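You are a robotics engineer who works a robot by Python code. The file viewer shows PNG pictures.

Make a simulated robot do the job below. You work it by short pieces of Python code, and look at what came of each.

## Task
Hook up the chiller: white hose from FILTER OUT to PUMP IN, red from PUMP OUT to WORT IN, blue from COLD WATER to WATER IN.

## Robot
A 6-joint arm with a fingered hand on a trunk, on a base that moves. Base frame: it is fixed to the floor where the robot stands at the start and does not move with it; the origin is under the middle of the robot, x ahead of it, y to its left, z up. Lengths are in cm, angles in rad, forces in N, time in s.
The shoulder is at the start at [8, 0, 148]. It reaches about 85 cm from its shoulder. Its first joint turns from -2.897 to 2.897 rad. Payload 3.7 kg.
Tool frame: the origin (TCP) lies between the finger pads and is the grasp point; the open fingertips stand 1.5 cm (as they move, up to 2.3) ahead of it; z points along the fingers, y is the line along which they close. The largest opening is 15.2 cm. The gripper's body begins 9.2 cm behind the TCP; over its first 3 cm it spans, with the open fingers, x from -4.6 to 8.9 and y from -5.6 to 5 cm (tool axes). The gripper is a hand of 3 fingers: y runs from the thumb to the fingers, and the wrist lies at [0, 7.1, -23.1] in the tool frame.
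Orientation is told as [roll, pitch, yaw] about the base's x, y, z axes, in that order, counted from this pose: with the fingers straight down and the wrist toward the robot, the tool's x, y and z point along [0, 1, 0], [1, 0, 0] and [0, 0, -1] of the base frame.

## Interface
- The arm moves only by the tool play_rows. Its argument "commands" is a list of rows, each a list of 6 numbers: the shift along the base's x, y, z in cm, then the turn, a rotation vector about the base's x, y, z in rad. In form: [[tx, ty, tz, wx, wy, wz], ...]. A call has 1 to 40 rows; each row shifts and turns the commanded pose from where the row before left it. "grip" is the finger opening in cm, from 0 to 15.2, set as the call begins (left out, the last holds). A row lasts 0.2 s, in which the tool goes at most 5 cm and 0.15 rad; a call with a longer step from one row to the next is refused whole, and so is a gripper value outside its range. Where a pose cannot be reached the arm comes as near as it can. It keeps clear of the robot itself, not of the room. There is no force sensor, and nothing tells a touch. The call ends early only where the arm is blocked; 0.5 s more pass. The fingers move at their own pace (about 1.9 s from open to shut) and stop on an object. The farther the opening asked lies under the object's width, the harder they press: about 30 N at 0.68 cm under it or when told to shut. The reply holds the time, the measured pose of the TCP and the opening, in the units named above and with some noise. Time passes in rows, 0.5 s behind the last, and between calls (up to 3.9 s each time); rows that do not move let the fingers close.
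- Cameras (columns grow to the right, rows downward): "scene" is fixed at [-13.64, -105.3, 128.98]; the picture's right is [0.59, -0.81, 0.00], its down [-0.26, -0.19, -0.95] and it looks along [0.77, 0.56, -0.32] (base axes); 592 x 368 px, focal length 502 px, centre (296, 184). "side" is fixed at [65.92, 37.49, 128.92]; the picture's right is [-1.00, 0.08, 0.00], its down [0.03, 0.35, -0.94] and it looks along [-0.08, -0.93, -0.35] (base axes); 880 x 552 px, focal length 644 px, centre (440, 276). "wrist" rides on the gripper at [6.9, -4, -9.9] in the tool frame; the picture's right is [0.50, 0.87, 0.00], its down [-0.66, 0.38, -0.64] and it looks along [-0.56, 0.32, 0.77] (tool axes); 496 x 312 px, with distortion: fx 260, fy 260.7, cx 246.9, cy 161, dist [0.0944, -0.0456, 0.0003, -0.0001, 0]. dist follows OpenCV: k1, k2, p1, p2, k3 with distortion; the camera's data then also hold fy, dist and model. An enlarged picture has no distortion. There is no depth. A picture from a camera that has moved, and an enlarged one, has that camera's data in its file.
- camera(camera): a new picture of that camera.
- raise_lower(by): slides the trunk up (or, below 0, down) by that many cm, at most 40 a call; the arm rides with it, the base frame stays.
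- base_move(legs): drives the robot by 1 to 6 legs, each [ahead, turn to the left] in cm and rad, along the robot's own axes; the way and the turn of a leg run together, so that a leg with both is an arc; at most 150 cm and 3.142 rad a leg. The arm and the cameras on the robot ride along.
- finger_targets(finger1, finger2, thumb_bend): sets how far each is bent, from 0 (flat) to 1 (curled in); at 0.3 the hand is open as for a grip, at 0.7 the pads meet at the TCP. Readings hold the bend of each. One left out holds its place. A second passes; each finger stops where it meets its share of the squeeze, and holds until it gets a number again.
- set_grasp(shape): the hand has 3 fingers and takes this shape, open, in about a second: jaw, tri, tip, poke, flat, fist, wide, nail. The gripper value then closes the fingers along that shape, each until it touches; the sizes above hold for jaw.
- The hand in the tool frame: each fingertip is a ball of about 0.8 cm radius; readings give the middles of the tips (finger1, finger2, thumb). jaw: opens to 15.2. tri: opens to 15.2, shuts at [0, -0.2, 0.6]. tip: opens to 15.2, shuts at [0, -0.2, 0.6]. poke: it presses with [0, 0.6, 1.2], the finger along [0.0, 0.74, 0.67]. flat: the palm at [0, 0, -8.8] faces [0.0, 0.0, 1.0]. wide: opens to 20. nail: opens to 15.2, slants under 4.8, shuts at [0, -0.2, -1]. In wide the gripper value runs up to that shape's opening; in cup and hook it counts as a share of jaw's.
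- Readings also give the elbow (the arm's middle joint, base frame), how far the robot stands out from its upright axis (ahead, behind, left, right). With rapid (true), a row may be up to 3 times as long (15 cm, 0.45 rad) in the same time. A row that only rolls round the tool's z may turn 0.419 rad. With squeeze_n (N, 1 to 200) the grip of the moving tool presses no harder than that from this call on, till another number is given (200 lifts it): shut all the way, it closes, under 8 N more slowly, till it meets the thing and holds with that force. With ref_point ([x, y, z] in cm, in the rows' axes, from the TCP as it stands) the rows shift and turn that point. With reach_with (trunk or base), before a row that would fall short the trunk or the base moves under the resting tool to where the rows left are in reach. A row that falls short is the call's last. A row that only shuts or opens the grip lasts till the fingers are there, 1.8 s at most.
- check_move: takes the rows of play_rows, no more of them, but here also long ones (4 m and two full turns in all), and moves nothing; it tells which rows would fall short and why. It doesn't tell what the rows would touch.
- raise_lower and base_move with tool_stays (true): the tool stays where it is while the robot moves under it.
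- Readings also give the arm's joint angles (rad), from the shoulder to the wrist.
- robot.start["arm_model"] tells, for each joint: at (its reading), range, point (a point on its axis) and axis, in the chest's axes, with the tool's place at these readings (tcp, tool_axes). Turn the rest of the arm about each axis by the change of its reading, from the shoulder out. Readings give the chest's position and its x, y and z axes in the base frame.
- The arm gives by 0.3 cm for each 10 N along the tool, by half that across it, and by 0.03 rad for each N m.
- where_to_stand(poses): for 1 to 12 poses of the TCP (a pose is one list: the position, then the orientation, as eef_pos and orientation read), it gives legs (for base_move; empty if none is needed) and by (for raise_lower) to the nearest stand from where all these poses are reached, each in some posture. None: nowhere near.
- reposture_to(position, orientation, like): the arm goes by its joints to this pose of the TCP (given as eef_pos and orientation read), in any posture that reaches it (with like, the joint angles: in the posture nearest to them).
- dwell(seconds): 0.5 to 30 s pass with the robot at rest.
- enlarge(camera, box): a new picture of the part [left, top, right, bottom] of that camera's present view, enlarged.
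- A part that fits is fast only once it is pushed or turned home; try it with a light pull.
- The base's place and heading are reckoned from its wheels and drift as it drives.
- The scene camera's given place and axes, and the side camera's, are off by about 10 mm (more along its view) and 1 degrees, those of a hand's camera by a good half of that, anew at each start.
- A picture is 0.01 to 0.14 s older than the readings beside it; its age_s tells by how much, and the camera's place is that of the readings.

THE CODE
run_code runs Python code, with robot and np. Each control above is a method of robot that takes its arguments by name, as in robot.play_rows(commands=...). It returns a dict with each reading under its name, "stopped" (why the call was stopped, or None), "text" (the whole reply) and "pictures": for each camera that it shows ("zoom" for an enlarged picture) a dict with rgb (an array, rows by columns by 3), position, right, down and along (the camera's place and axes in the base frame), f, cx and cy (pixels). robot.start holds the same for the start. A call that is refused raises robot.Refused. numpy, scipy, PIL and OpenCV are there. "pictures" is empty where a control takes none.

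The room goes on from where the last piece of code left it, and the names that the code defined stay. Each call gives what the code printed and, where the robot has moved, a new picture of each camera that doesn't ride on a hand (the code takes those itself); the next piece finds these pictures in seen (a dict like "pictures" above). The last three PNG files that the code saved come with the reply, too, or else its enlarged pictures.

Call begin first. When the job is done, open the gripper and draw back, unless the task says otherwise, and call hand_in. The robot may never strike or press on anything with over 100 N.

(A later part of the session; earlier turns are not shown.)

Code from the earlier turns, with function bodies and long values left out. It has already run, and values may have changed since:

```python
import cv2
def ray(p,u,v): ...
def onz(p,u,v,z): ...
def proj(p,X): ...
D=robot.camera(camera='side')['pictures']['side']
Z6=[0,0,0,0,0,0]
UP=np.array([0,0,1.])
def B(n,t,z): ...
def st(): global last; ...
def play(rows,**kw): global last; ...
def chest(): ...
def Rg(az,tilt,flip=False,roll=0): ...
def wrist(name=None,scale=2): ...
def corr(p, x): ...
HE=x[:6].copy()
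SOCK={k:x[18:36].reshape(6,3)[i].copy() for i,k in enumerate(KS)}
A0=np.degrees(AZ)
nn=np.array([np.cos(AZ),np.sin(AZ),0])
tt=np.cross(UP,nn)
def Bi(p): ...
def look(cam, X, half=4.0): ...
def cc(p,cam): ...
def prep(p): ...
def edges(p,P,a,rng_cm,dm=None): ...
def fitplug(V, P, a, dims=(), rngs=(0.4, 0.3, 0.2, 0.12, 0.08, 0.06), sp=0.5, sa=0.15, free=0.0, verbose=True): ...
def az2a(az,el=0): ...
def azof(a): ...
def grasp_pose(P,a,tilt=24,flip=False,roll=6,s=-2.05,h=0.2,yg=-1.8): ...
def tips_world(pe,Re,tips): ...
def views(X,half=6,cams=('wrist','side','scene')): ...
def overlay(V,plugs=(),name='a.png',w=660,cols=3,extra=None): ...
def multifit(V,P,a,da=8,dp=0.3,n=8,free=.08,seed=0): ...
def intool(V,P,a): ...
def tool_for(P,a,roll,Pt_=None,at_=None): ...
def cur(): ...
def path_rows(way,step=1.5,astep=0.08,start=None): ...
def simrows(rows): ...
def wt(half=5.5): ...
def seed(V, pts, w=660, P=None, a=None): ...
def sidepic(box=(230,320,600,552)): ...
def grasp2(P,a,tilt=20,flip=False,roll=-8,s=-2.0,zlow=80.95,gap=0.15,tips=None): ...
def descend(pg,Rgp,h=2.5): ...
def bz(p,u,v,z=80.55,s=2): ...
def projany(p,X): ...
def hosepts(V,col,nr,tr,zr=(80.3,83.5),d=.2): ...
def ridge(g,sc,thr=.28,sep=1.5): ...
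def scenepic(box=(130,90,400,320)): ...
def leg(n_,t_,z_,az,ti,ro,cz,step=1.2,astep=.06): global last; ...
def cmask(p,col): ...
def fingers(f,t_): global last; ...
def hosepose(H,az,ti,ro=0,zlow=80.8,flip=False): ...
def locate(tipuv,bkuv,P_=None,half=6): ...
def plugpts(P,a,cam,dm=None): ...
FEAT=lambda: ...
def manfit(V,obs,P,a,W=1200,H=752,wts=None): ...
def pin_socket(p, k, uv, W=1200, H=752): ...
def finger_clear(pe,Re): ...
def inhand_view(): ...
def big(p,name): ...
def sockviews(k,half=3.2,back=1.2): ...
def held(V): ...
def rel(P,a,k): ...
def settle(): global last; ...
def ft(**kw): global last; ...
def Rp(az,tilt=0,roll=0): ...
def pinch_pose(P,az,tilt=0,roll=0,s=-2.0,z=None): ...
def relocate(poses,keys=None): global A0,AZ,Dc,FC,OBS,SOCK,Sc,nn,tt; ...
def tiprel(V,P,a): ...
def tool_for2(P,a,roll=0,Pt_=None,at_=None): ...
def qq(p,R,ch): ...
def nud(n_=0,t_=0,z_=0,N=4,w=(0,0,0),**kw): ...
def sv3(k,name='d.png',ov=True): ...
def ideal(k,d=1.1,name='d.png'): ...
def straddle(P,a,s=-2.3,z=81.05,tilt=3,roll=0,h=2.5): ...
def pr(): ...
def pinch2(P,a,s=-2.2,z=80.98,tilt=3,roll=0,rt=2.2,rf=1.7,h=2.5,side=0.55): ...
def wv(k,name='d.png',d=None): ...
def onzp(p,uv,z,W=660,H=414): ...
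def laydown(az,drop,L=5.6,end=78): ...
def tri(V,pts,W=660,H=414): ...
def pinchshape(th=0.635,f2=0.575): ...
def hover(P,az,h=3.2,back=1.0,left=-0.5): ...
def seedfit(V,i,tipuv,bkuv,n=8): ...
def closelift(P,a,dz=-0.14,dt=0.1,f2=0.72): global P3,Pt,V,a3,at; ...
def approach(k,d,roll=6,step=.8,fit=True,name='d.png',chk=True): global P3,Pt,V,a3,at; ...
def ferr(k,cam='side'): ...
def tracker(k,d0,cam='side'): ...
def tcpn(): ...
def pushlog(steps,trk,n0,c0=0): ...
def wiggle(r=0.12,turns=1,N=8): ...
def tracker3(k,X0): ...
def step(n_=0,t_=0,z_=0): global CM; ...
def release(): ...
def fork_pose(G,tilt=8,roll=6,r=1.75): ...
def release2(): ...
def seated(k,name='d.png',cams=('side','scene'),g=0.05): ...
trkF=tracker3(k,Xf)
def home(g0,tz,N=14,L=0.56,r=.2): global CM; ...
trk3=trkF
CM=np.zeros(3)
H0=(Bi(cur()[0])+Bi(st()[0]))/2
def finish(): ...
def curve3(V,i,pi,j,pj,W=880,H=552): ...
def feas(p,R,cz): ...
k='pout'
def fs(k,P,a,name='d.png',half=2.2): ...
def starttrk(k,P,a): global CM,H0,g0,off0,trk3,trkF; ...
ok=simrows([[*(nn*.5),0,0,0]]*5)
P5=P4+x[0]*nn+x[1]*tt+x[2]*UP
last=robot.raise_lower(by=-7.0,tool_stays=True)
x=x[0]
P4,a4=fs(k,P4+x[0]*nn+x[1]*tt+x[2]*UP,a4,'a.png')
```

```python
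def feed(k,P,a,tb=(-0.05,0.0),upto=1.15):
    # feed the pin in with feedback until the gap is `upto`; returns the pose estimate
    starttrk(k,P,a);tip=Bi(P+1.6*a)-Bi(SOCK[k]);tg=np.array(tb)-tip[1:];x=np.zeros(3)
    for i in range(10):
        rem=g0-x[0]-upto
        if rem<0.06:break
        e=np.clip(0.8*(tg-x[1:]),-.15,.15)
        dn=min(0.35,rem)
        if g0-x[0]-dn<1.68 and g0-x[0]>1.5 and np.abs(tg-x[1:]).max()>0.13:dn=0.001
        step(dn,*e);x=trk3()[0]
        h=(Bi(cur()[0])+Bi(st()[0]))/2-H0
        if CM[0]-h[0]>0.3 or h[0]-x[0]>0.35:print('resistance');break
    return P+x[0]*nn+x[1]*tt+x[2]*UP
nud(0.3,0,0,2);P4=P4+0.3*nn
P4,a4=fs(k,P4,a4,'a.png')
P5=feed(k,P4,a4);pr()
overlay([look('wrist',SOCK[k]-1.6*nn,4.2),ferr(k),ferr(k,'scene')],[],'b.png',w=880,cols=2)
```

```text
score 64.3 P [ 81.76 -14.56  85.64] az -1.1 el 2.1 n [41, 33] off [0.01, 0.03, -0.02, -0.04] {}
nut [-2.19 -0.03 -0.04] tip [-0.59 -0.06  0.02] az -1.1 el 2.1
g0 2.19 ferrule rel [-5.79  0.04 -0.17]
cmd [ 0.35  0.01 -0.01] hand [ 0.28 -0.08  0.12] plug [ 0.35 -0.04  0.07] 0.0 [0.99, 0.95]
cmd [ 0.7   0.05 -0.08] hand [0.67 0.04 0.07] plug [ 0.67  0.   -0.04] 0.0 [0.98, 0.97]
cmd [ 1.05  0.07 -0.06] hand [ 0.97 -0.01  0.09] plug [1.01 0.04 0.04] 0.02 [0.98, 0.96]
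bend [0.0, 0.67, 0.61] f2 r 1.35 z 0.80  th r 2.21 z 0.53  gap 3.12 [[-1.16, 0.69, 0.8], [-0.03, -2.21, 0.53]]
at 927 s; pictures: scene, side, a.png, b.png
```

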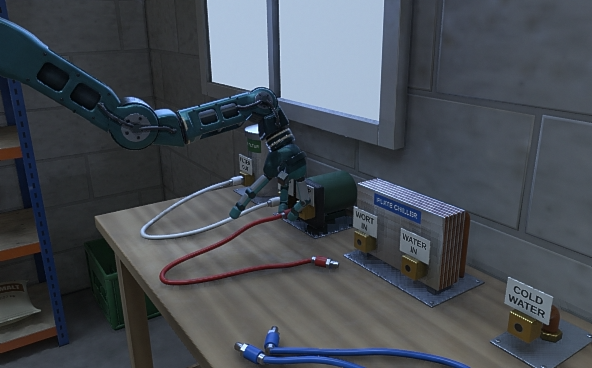

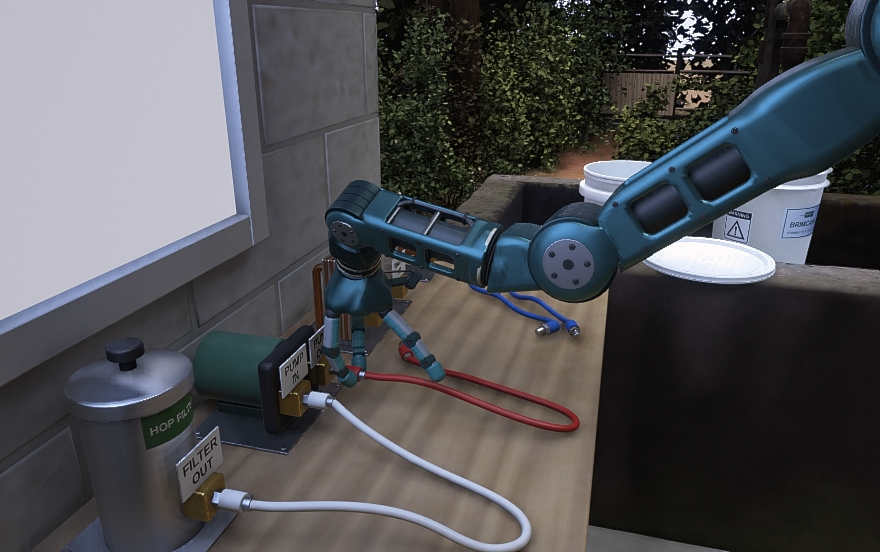

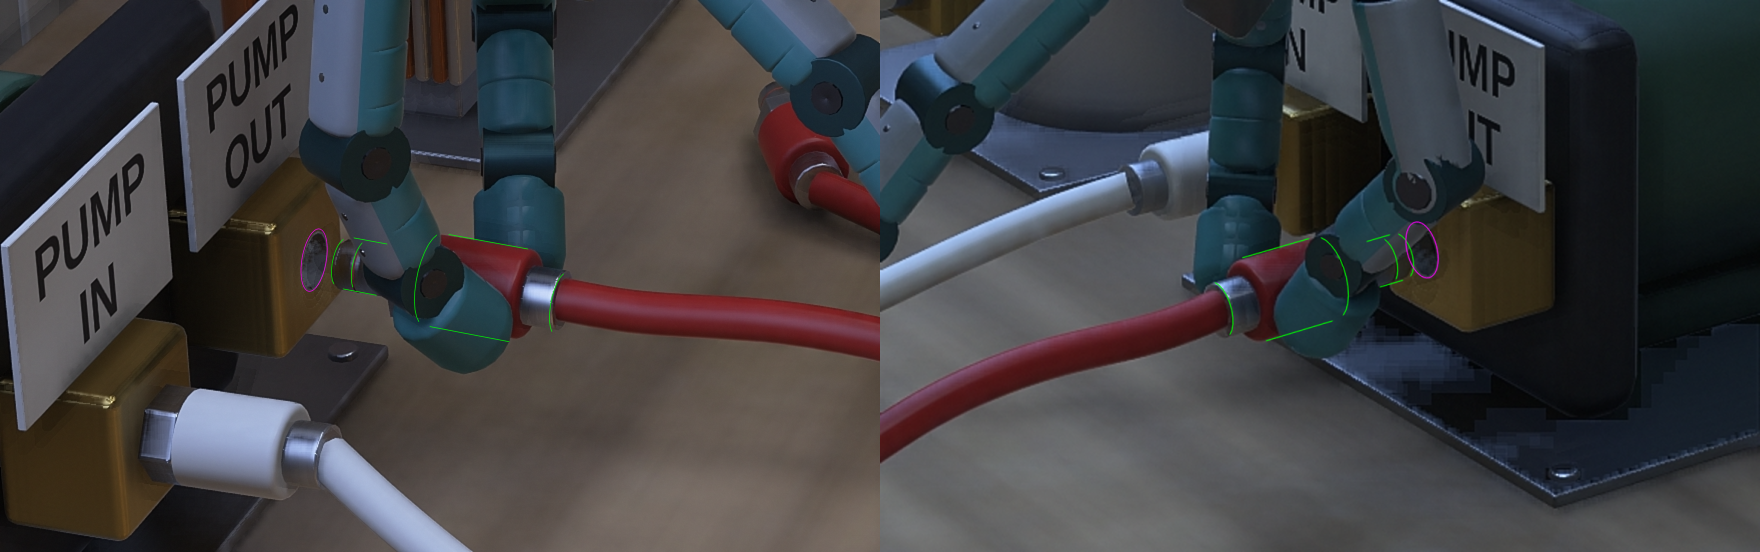

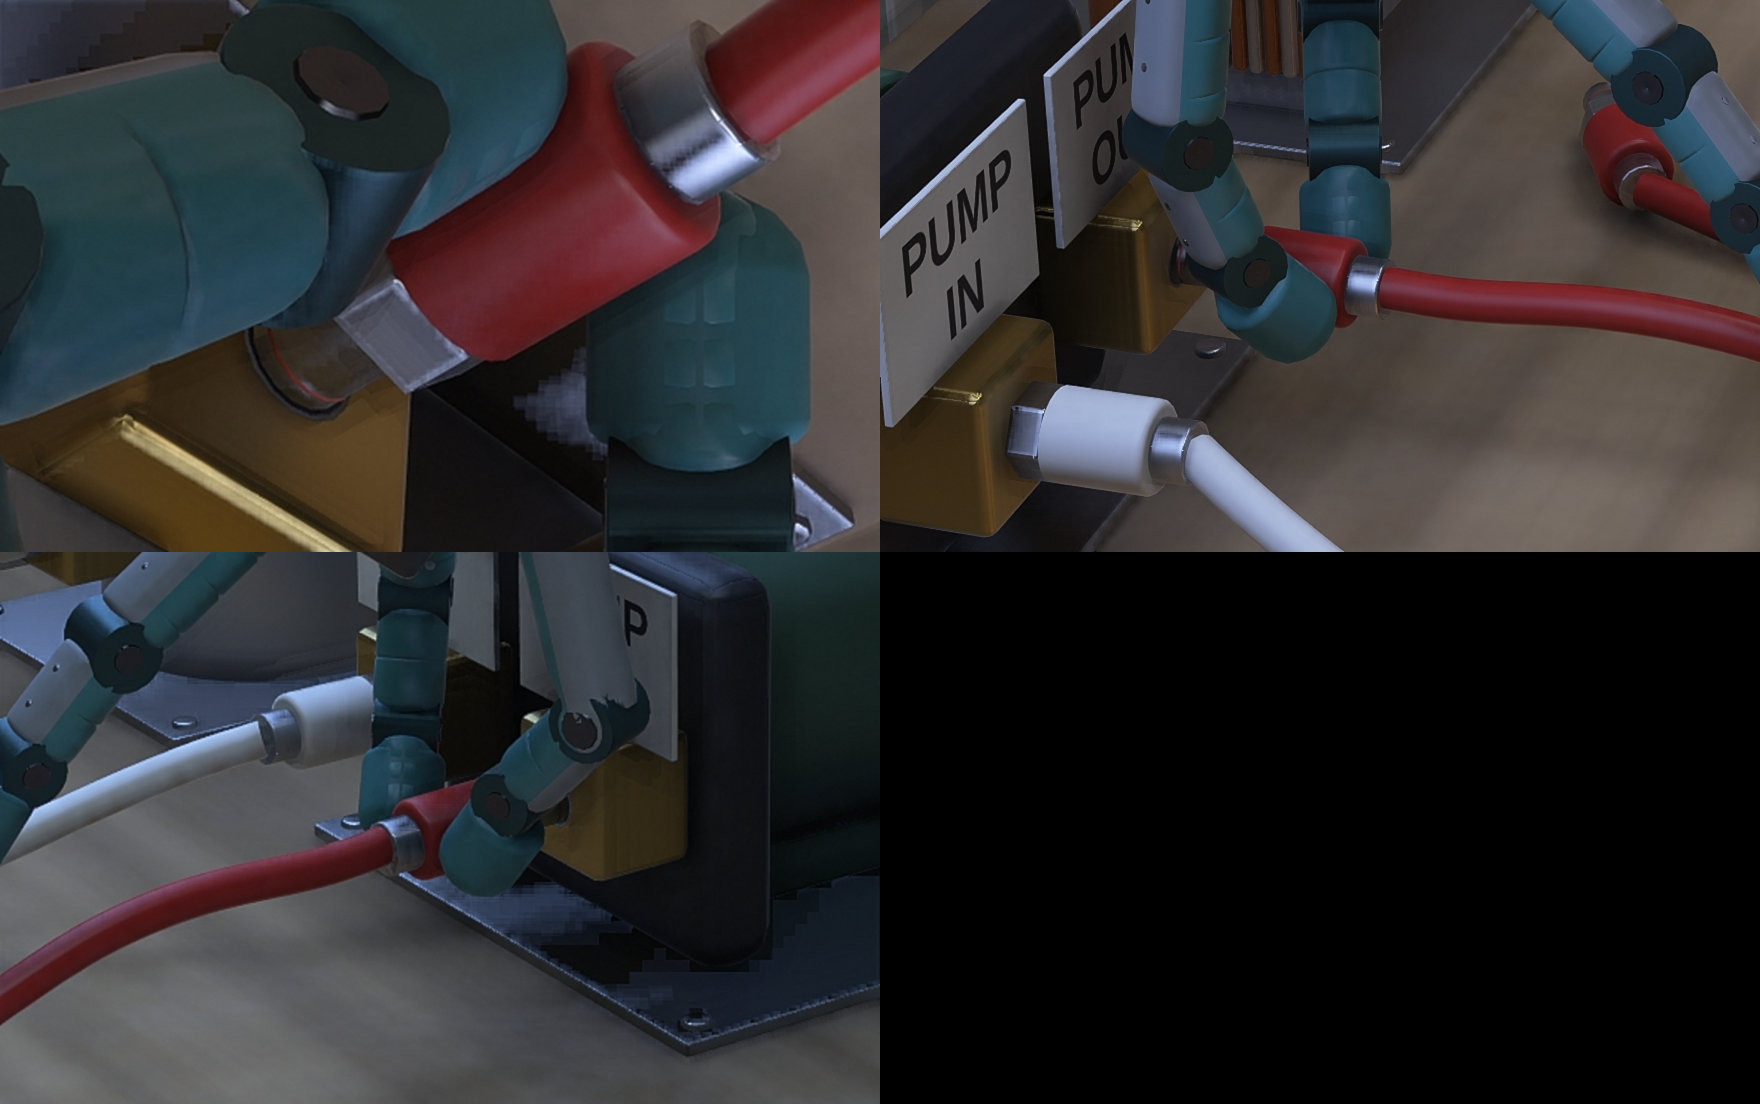

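```python
starttrk(k,P5,a4)
step(.3,0,.05);step(.3);step(.25)
home(g0,(-0.08,0.08),N=9,r=.2)
overlay([look('wrist',SOCK[k]-2.0*nn,4.2),ferr(k),ferr(k,'scene')],[],'a.png',w=880,cols=2)
```

```text
g0 1.18 ferrule rel [-4.78  0.08 -0.13]
cmd [0.3  0.   0.05] hand [ 0.11  0.03 -0.1 ] plug [ 0.1  -0.03 -0.04] 0.02 [0.99, 0.98]
cmd [0.6  0.   0.05] hand [ 0.42 -0.07 -0.09] plug [ 0.38 -0.08 -0.08] 0.03 [0.99, 0.97]
cmd [0.85 0.   0.05] hand [ 0.61  0.02 -0.03] plug [ 0.58 -0.05 -0.01] 0.02 [0.99, 0.97]
cmd [0.85 0.   0.05] lag [ 0.24 -0.02  0.08] plug [ 0.58 -0.05 -0.01] gap 0.60 0.02 [0.99, 0.97] [[-1.16, 0.69, 0.8], [-0.03, -2.21, 0.53]]
cmd [ 1.15 -0.02  0.1 ] lag [ 0.31 -0.15  0.13] plug [ 0.75  0.06 -0.01] gap 0.43 0.02 [0.99, 0.97] [[-1.08, 0.68, 0.8], [0.06, -2.23, 0.41]]
cmd [ 1.4  -0.1   0.16] lag [ 0.42 -0.06  0.18] plug [ 0.83 -0.07  0.  ] gap 0.35 0.02 [0.99, 0.98] [[-1.08, 0.68, 0.8], [0.06, -2.23, 0.41]]
cmd [ 1.54 -0.11  0.21] lag [ 0.41 -0.08  0.19] plug [ 0.94 -0.04  0.01] gap 0.24 0.02 [0.98, 0.98] [[-1.12, 0.64, 0.78], [0.06, -2.23, 0.41]]
cmd [ 1.7  -0.13  0.25] lag [ 0.46 -0.17  0.16] plug [ 1.08 -0.09  0.06] gap 0.10 0.02 [0.98, 0.97] [[-1.12, 0.64, 0.78], [0.06, -2.23, 0.41]]
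cmd [ 1.79 -0.13  0.26] lag [ 0.35 -0.14  0.23] plug [ 1.17 -0.04  0.04] gap 0.01 0.02 [0.98, 0.97] [[-1.12, 0.64, 0.78], [0.06, -2.23, 0.41]]
cmd [ 2.   -0.15  0.26] lag [ 0.45 -0.08  0.23] plug [ 1.25 -0.02  0.08] gap -0.07 0.02 [0.97, 0.97] [[-1.2, 0.69, 0.87], [0.06, -2.23, 0.41]]
cmd [ 2.11 -0.19  0.26] lag [ 0.54 -0.16  0.19] plug [ 1.26 -0.02  0.09] gap -0.08 0.02 [0.98, 0.97] [[-1.2, 0.69, 0.87], [0.06, -2.23, 0.41]]
cmd [ 2.13 -0.22  0.25] lag [ 0.6  -0.22  0.22] plug [ 1.26 -0.01  0.08] gap -0.08 0.02 [0.98, 0.97] [[-1.2, 0.69, 0.87], [0.06, -2.23, 0.41]]
HOME
at 952 s; pictures: scene, side, a.png
```

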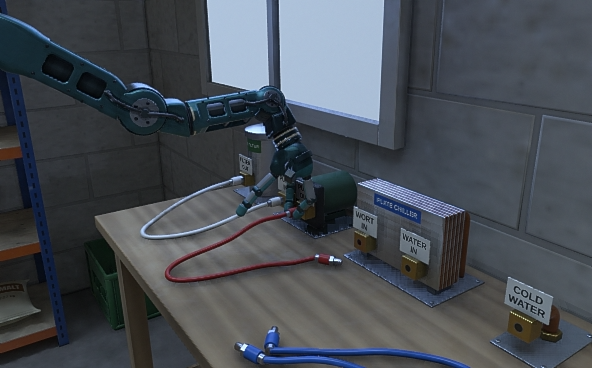

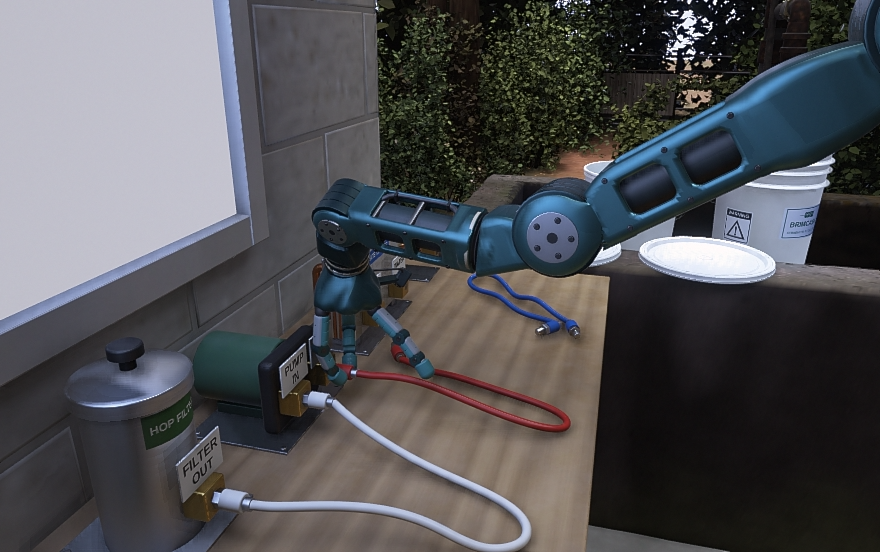

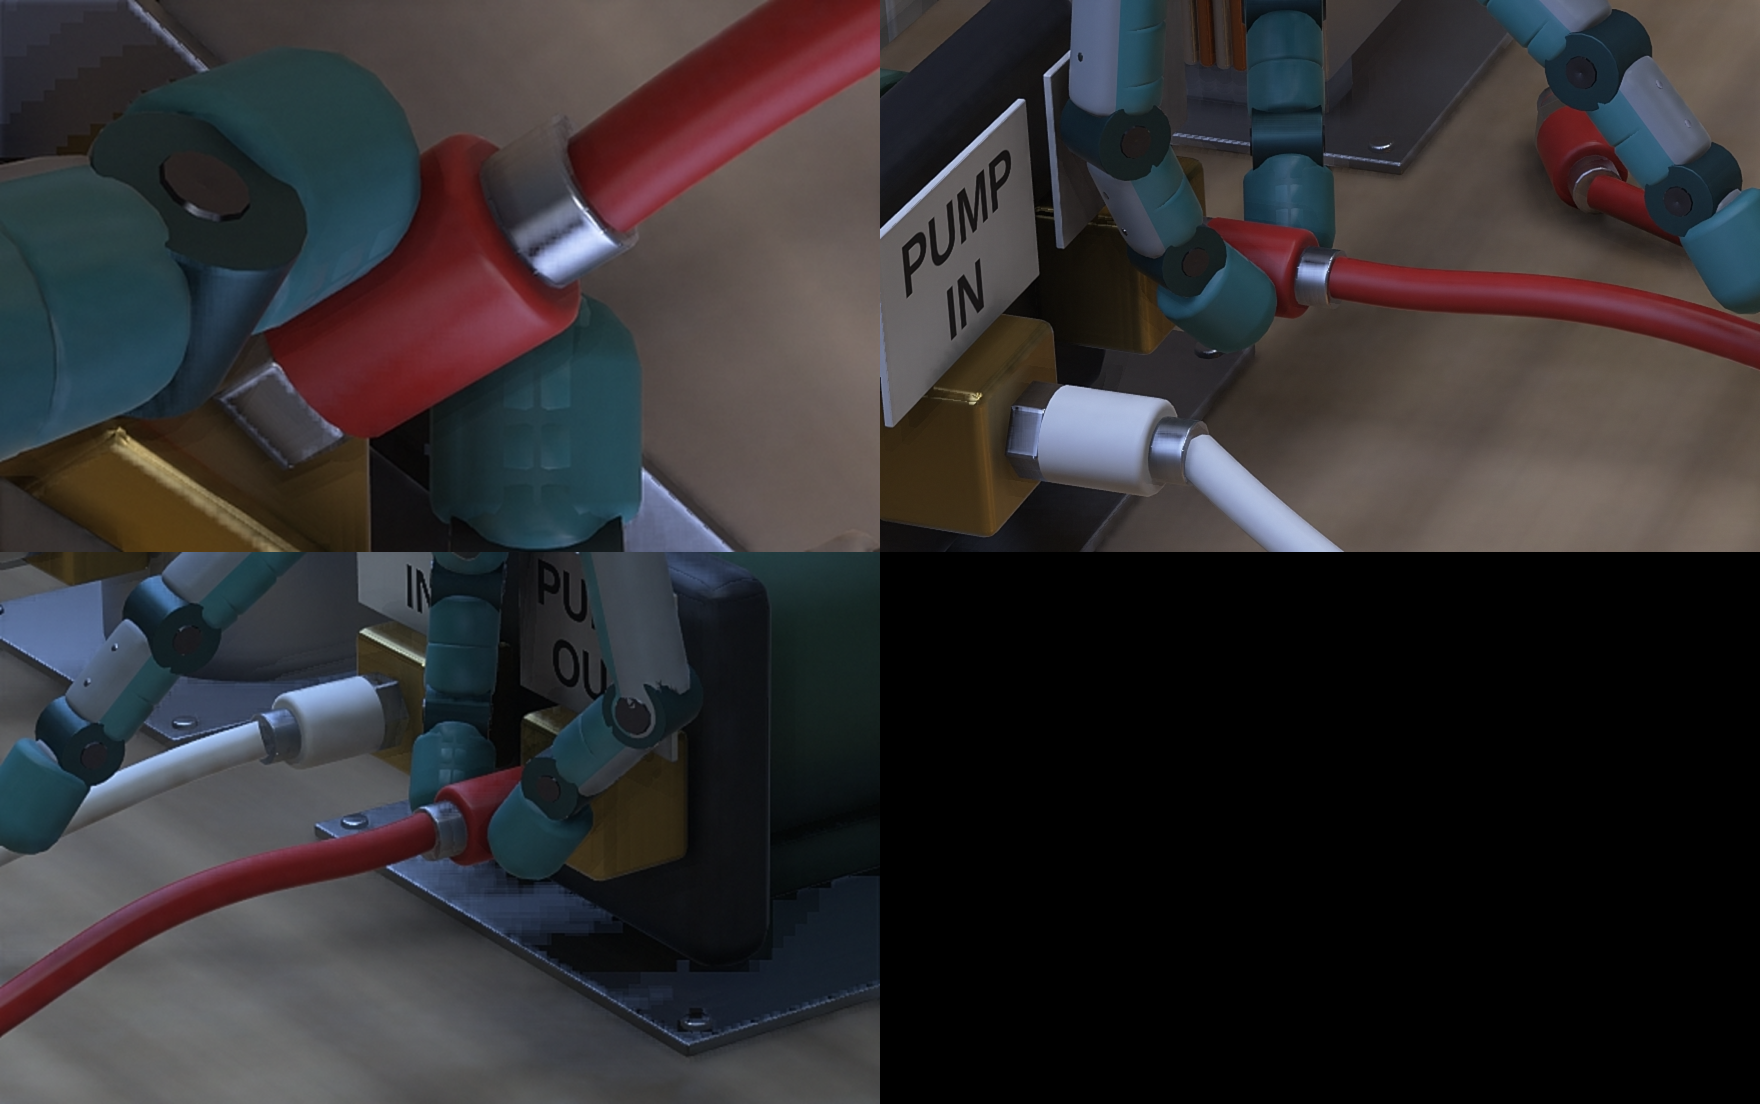

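```python
finish();print(trkF())
_=seated('pout')
```

```text
cmd [ 1.41 -0.11  0.14] hand [ 1.39 -0.02  0.05] plug [ 1.26 -0.02  0.08] 0.02 [0.98, 0.97]
cmd [ 1.21 -0.11  0.14] hand [ 1.48 -0.03  0.1 ] plug [ 1.26 -0.02  0.09] 0.02 [0.98, 0.98]
cmd [ 1.76 -0.11  0.14] hand [1.42 0.03 0.04] plug [ 1.26 -0.02  0.09] 0.02 [0.98, 0.98]
cmd [ 1.51 -0.11  0.14] hand [1.39 0.02 0.03] plug [ 1.26 -0.02  0.09] 0.02 [0.98, 0.98]
bend [0.0, 0.62, 0.6] f2 r 2.33 z 0.58  th r 2.71 z 0.51  gap 4.39 [[-2.03, 1.15, 0.58], [0.05, -2.71, 0.51]]
(array([ 1.26, -0.02,  0.09]), 0.02, [0.98, 0.96])
score 104.9 P [ 83.99 -14.64  85.67] az -1.8 el 0.4 n [58, 58] off [0.01, -0.01, -0.03, -0.01] {}
nut [ 0.03 -0.11 -0.01] tip [ 1.63 -0.17  0.  ] az -1.8 el 0.4
at 962 s; pictures: scene, side, d.png
```

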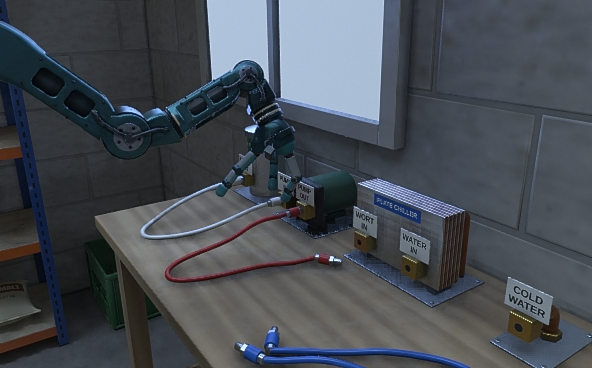

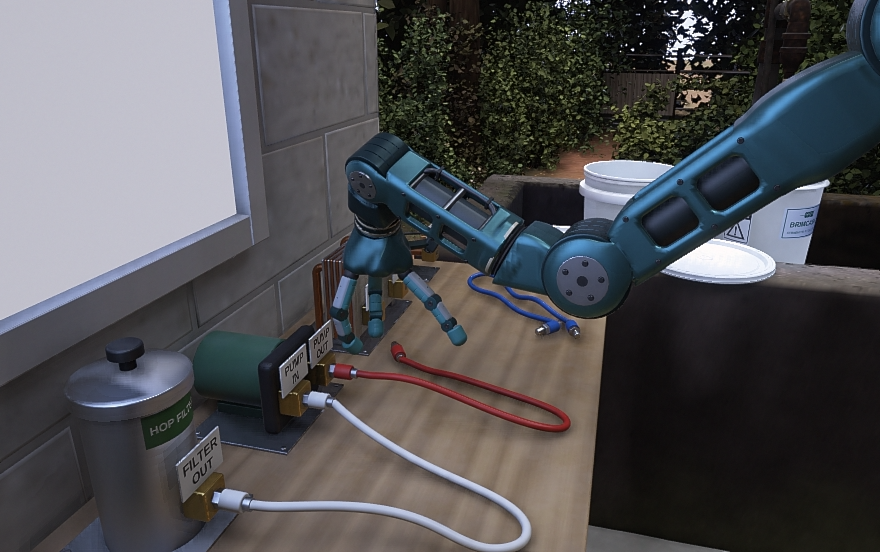

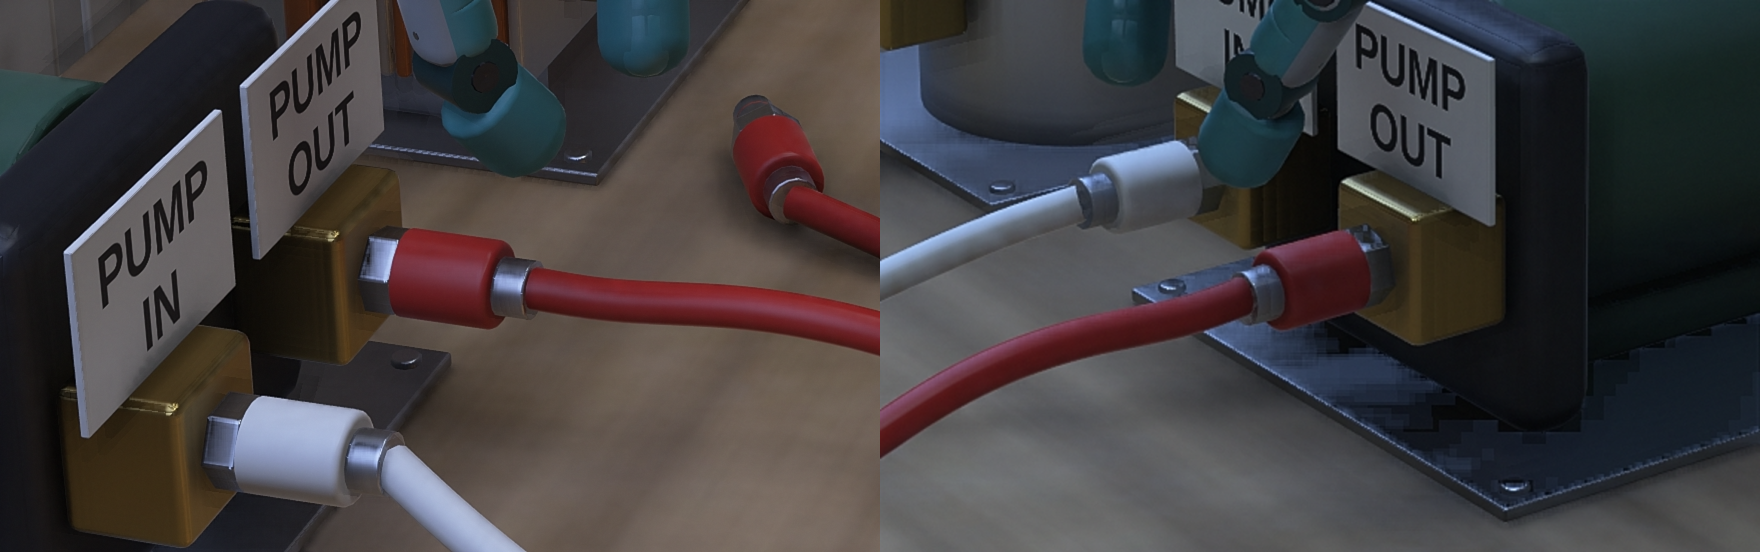

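```python
nud(-3,0,1,2)
last=robot.raise_lower(by=17.0)
print(Bi(st()[0]),chest())
way=[]
for b,az,ti,r in((-25,5,10,50),(-45,-25,15,50),(-65,-55,22,50),(-80,-80,28,50)):
    way.append((B(25+r*np.cos(np.radians(b)),-2.6+r*np.sin(np.radians(b)),110),Rg(A0+az,ti)))
rows=path_rows(way,step=3,astep=.12)
if simrows(rows):
    play(rows)
    W1=corr(wrist(),HE)
    from PIL import Image
    Image.fromarray(np.asarray(W1['rgb'])).resize((1488,936),Image.LANCZOS).save('a.png')
```

```text
[ 73.74 -14.3  109.66] (15.41, -8.4, np.float64(-0.35992940474108925), 147.65)
sim ok: rows 21 min margin 0.24 elbow z 117.6 q [ 1.23  0.4   1.8  -0.78 -1.77 -1.57]
at 970 s; pictures: scene, side, a.png
```

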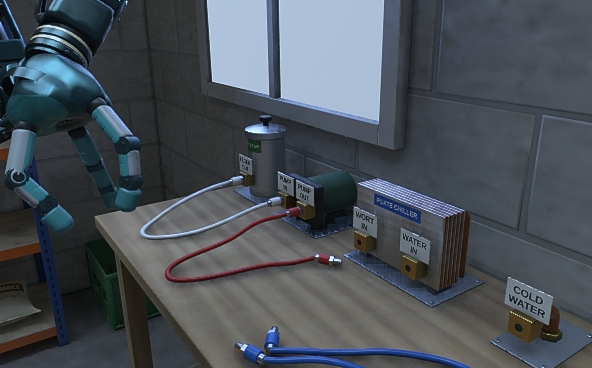

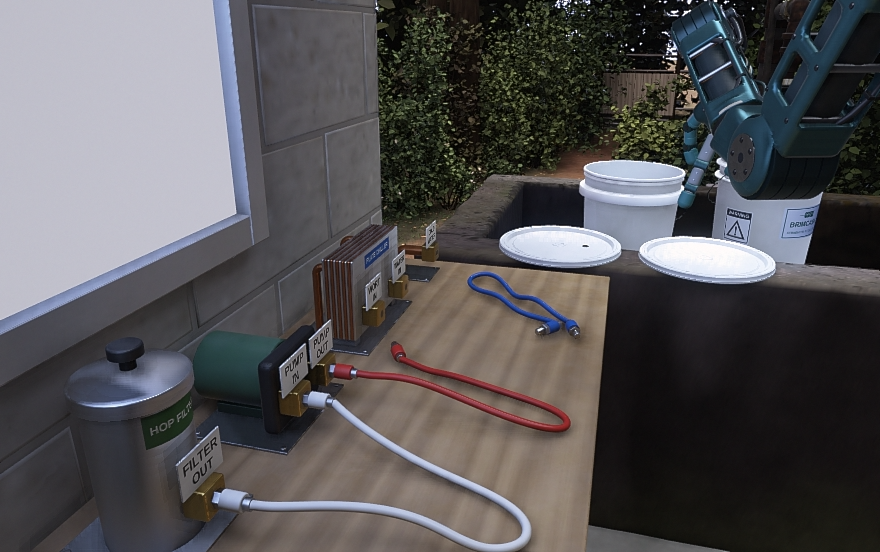

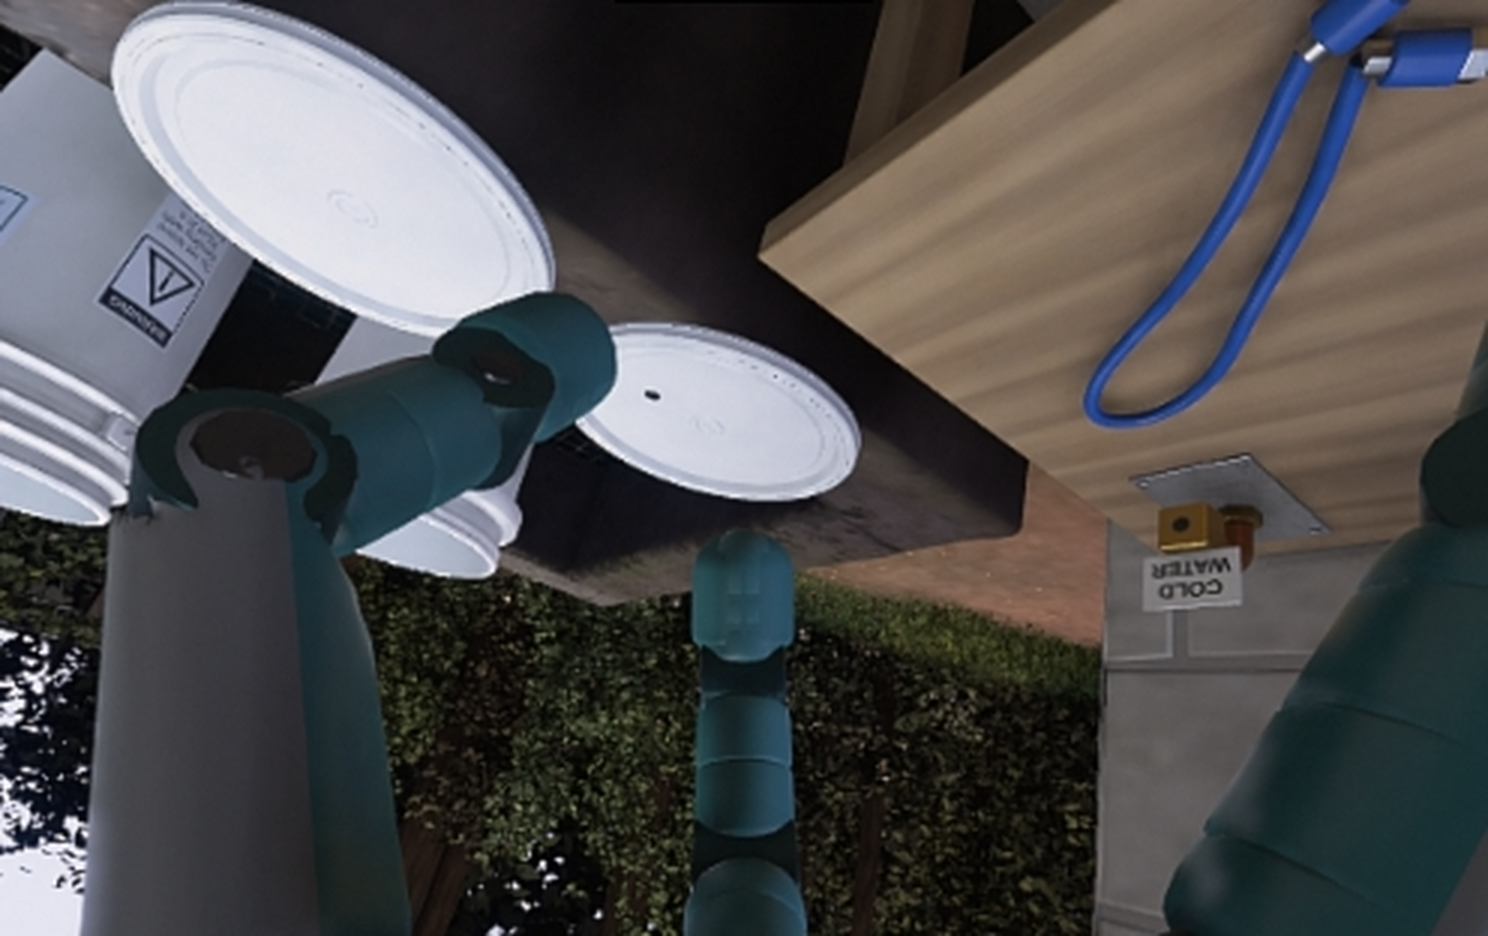

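```python
Dn=cc(D,'side')
print('floor edge',Bi(onz(Dn,592,525,0)),Bi(onz(Dn,790,551,0)))
def tri2(p1,uv1,p2,uv2):
    o,d=ray(p1,*uv1);o2,d2=ray(p2,*uv2);t_=np.linalg.lstsq(np.c_[d,-d2],o2-o,rcond=None)[0];return (o+t_[0]*d+o2+t_[1]*d2)/2,np.linalg.norm(o+t_[0]*d-o2-t_[1]*d2)
for a_,b_ in(((652/3-.33,395/3-.33),(585,246)),((350/3,207/3),(707,257)),((762/3,258/3),(609,277))):
    X,e=tri2(W1,a_,Dn,b_);print(Bi(X),e)
print({k_:v for k_,v in last.items() if k_ not in('pictures','text')})
```

```text
floor edge [ 45.03 -94.43   0.  ] [ -6.99 -98.69   0.  ]
[  53.79 -105.28   78.62] 0.5724797920739341
[  24.48 -102.33   79.47] 0.2834494130045027
[ 47.26 -78.82  80.31] 0.19395556969815597
{'stopped': None, 'time': 970.0, 'eef_pos': [13.05, -60.44, 109.98], 'orientation': [-0.493, 0.001, -0.18], 'gripper_width': 12.16, 'shape': 'fingers', 'bend': [0.0, 0.57, 0.56], 'fingertips': [[9.87, 5.64, -1.34], [-2.85, 1.72, 0.65], [-0.05, -3.51, 0.6]], 'joint angles': [1.229, 0.4, 0.0, 1.806, -0.785, -1.768, -1.567], 'elbow': [22.65, -27.76, 117.63], "joints allow a turn about the tool's z of": [0.349, -1.396], 'trunk travel left (down, up)': [-84.0, 0.0], 'robot x, y, heading': [15.11, -8.33, -0.36], 'stands out': [26.8, 26.8, 30.4, 53.6], 'chest position': [15.37, -8.5, 147.66], 'chest axes': [[0.9359, -0.3522, 0.0004], [0.3522, 0.9359, 0.0002], [-0.0004, 0.0, 1.0]]}
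at 970 s; pictures: none, as the robot has not moved
```

```python
for b,az,ti,r in((-105,-110,0,50),(-105,-110,10,50)):
    rows=path_rows([(B(25+r*np.cos(np.radians(b)),-2.6+r*np.sin(np.radians(b)),104),Rg(A0+az,ti))],step=3,astep=.12)
    if simrows(rows):
        play(rows);break
W2=corr(wrist(),HE)
im=np.ascontiguousarray(np.asarray(W2['rgb']).copy());im=cv2.resize(im,(1488,936),interpolation=cv2.INTER_CUBIC)
im=np.clip(255*(im/255.)**.7,0,255).astype(np.uint8)
for n_ in range(-40,50,20):
    for t_ in range(-100,1,20):
        X=B(n_,t_,0)
        if (X-W2['position'])@W2['along']>10:
            u,v=proj(W2,X)
            if 0<u<496 and 0<v<312:cv2.circle(im,(int(u*3),int(v*3)),4,(255,0,0),-1);cv2.putText(im,'%d,%d'%(n_,t_),(int(u*3)+5,int(v*3)),0,.5,(255,255,0),1)
Image.fromarray(im).save('a.png')
```

```text
sim ok: rows 8 min margin 0.09 elbow z 117.9 q [ 1.7   0.72  1.09 -0.72 -1.89 -1.56]
at 973 s; pictures: scene, side, a.png
```

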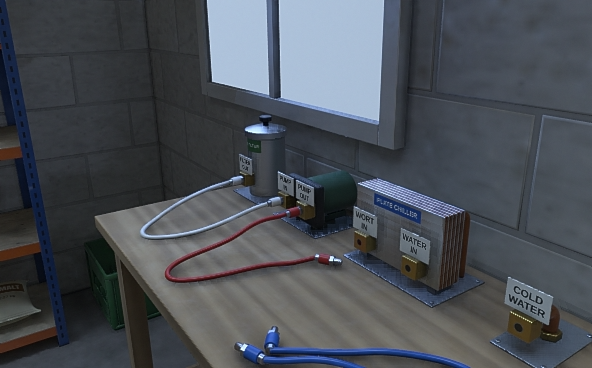

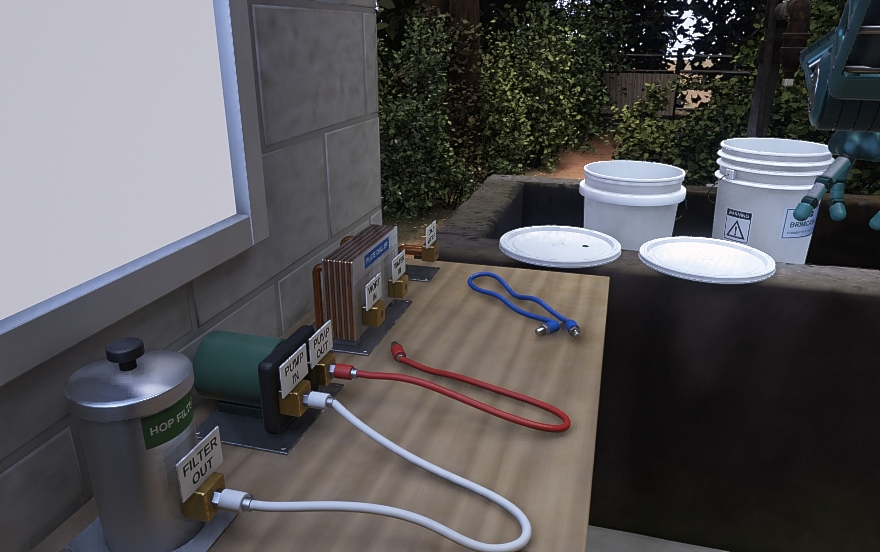

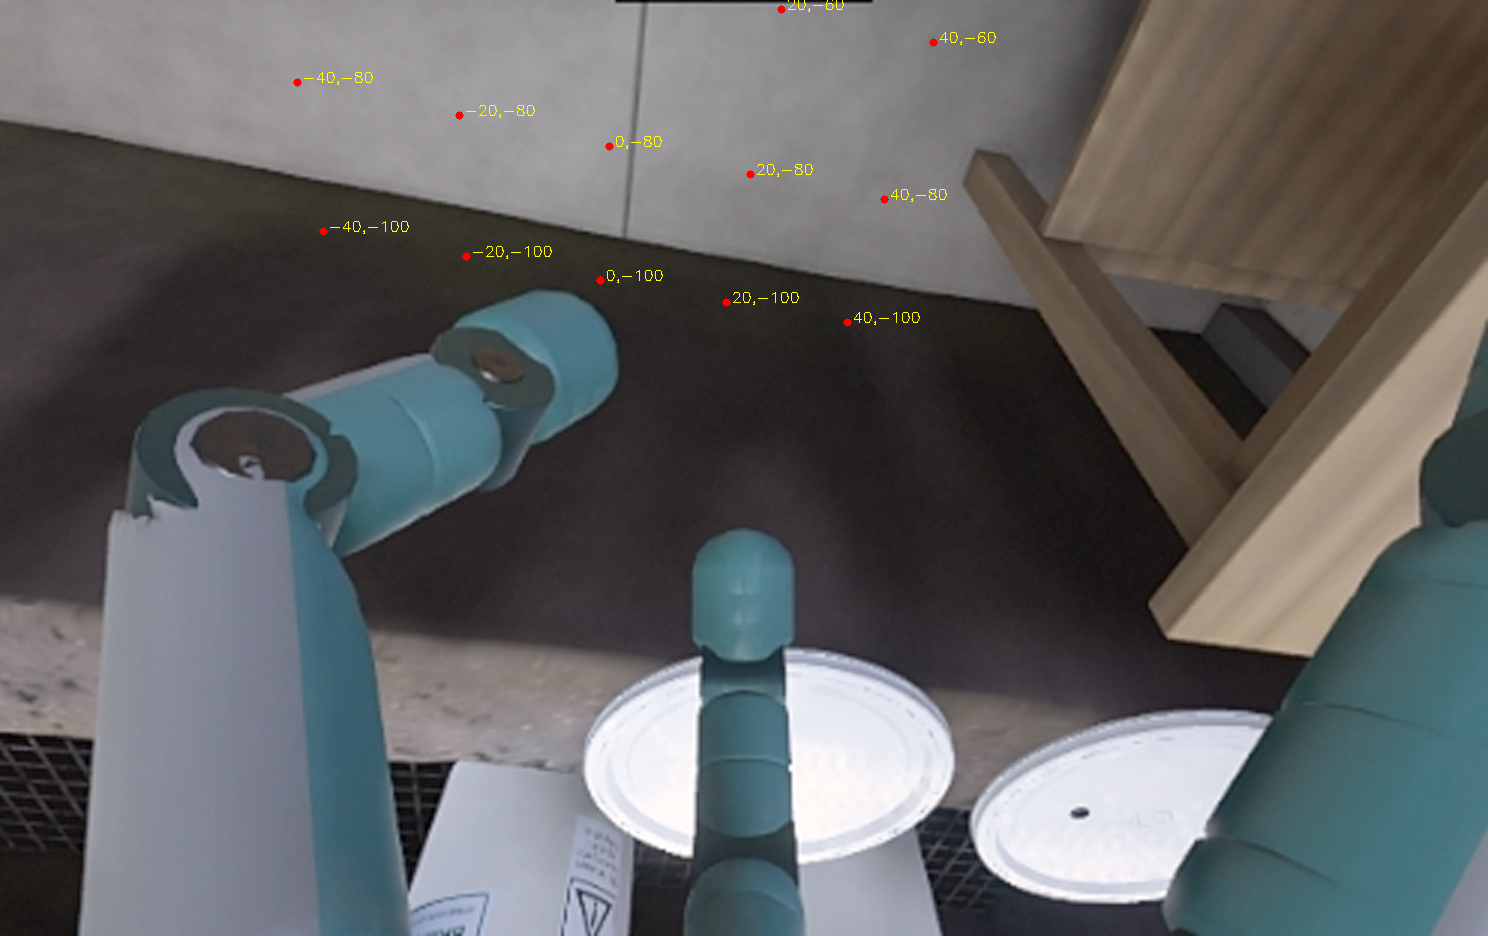

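```python
way=[]
for b,az,ti,r in((-80,-75,22,50),(-55,-40,22,48),(-25,-5,22,46),(0,15,22,45)):
    way.append((B(25+r*np.cos(np.radians(b)),-2.6+r*np.sin(np.radians(b)),107),Rg(A0+az,ti)))
rows=path_rows(way,step=3.5,astep=.13)
if simrows(rows):
    play(rows)
    r_=np.radians
    last=robot.base_move(legs=[[0,r_(45)],[-16.3,0],[0,r_(-90)],[18.2,0],[0,r_(45)]])
    print(last['stopped'],last['robot x, y, heading'],Bi(np.r_[last['robot x, y, heading'][:2],0]),np.degrees(last['robot x, y, heading'][2])-A0,Bi(st()[0]))
```

```text
sim ok: rows 27 min margin 0.11 elbow z 115.2 q [-0.13  0.25  1.97 -0.65 -1.7  -1.82]
None [8.53, -31.93, -0.349] [ 19.19 -26.91   0.  ] 0.5352516617424357 [ 71.85 -26.63 107.07]
at 990 s; pictures: scene, side
```

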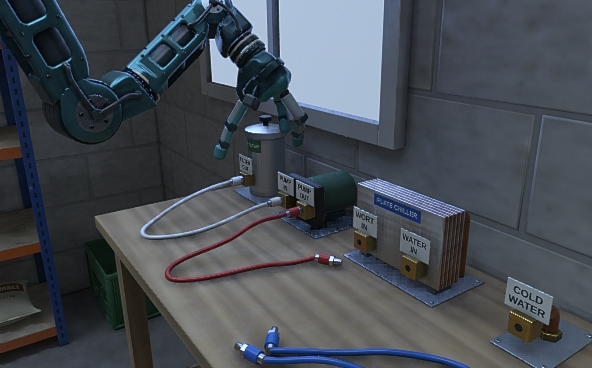

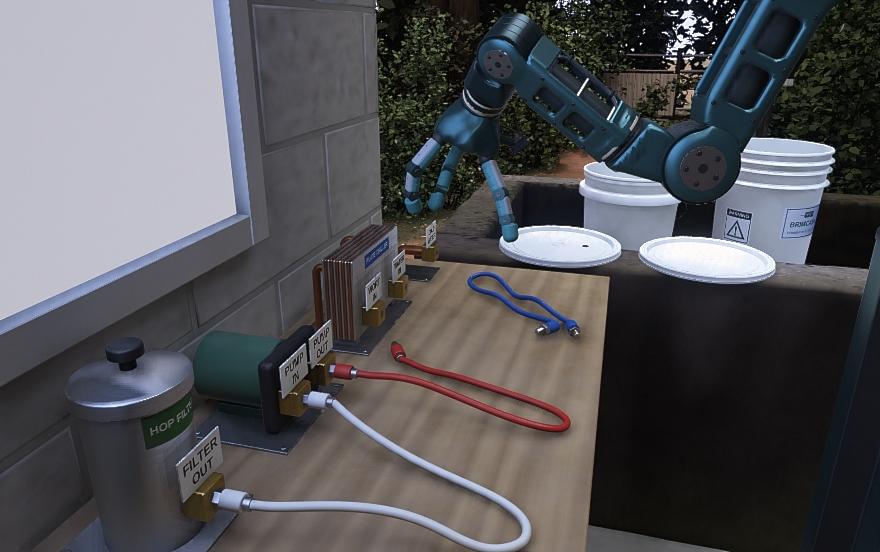

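```python
last=robot.raise_lower(by=-10.0)
fingers(0.35,0.35)
poses=[(B(70,-33,93),Rg(A0+0,22)),(B(71,-39,92),Rg(A0-10,25)),(B(71,-45,92),Rg(A0+15,22)),(B(68,-50,93),Rg(A0-28,25)),(B(72,-36,91),Rg(A0+22,15))]
relocate(poses,keys=['wort','water','cold'])
```

```text
{'gripper_width': 11.42, 'bend': [0.35, 0.35, 0.34], 'fingertips': [[6.53, 3.76, 0.61], [-6.4, 3.7, 0.6], [0.03, -7.46, 0.57]]}
jpath 3 min z 93.0 max n 71.8 q [-0.02  0.19  1.89 -0.71 -1.68 -1.63]
at [ 54.1  -55.43  93.05] err [0.12 0.02 0.05] aerr [0.002, 0.003, -0.005] q [-0.023, 0.197, 0.0, 1.885, -0.717, -1.691, -1.628] chz 137.52
0 ['wort', 'water']
jpath 3 min z 92.0 max n 71.0 q [ 0.1   0.21  1.8  -0.73 -1.62 -1.52]
at [ 52.65 -61.29  91.93] err [-0.16  0.13 -0.07] aerr [-0.003, 0.001, 0.006] q [0.105, 0.209, 0.0, 1.796, -0.73, -1.613, -1.522] chz 137.52
1 ['wort', 'water']
jpath 5 min z 91.5 max n 71.1 q [ 0.39  0.23  1.79 -0.36 -1.32 -2.11]
at [ 50.78 -67.05  91.95] err [ 0.07 -0.01 -0.05] aerr [-0.001, -0.003, 0.006] q [0.391, 0.234, 0.0, 1.78, -0.358, -1.312, -2.112] chz 137.52
2 ['wort', 'water']
jpath 9 min z 91.8 max n 71.1 q [ 0.34  0.28  1.75 -0.76 -1.68 -1.47]
at [ 46.03 -70.79  92.94] err [-0.11 -0.12 -0.06] aerr [-0.0, -0.004, -0.002] q [0.342, 0.276, 0.0, 1.74, -0.757, -1.67, -1.47] chz 137.51
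3 ['wort', 'water', 'cold']
jpath 10 min z 91.0 max n 72.0 q [ 0.14  0.25  1.76 -0.49 -1.44 -2.07]
at [ 54.8  -58.94  90.87] err [-0.    0.03 -0.13] aerr [0.001, -0.002, -0.0] q [0.14, 0.251, 0.0, 1.749, -0.482, -1.433, -2.063] chz 137.51
4 ['wort']
drift [-0.11 -0.15 -0.06] deg 0.03 cost 6.0 n 10 sd [0.038, 0.036, 0.035, 0.002]
{'filter': array([83.88, 13.1 , 85.61]), 'pin': array([83.87, -6.78, 85.62]), 'pout': array([ 83.88, -14.75,  85.62]), 'wort': array([ 83.88, -35.19,  85.63]), 'water': array([ 83.87, -48.2 ,  85.64]), 'cold': array([ 83.89, -69.79,  85.63])}
at 1005 s; pictures: scene, side, 2488_zoom.png, 2489_zoom.png, 2493_zoom.png
```

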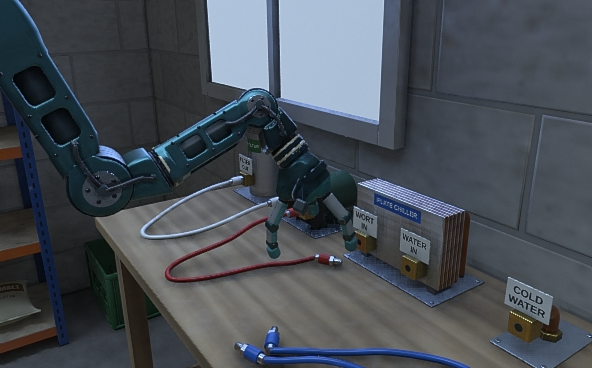

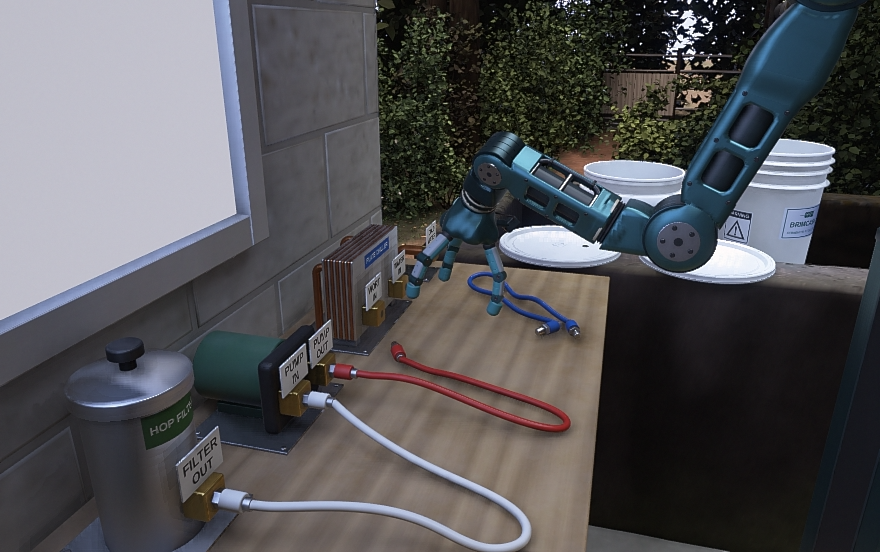

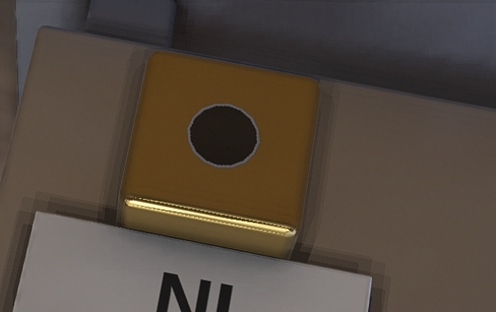

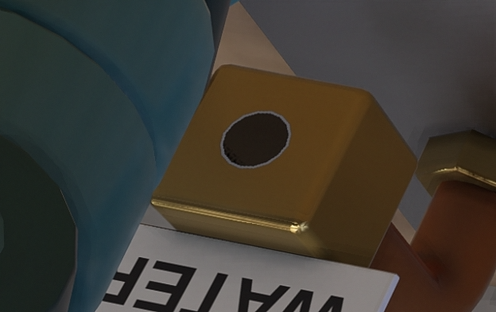

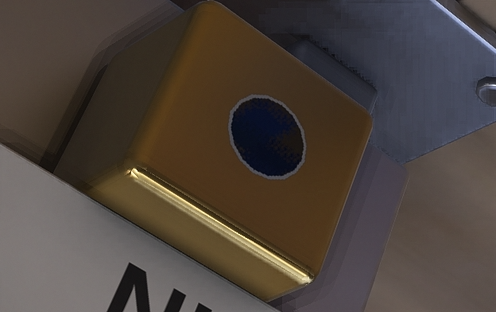

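```python
play([Z6],squeeze_n=20);fingers(0.70,0.575)
leg(70,-29,89,-12,8,0,137.5,step=2,astep=.1)
X=B(75,-31,81)
V=[look('wrist',X,9),look('side',X,7),look('scene',X,7)]
overlay(V,[],'a.png',w=880,cols=2)
```

```text
{'gripper_width': 2.32, 'bend': [0.7, 0.69, 0.57], 'fingertips': [[0.81, 0.42, 0.61], [-0.75, 0.48, 0.56], [0.06, -3.22, 0.61]]}
sim ok: rows 7 min margin 0.08 elbow z 105.4 q [-0.12  0.38  1.51 -0.75 -1.92 -1.44]
{'eef_pos': [55.39, -51.85, 89.0], 'gripper_width': 2.32, 'stopped': None}
at 1010 s; pictures: scene, side, a.png
```

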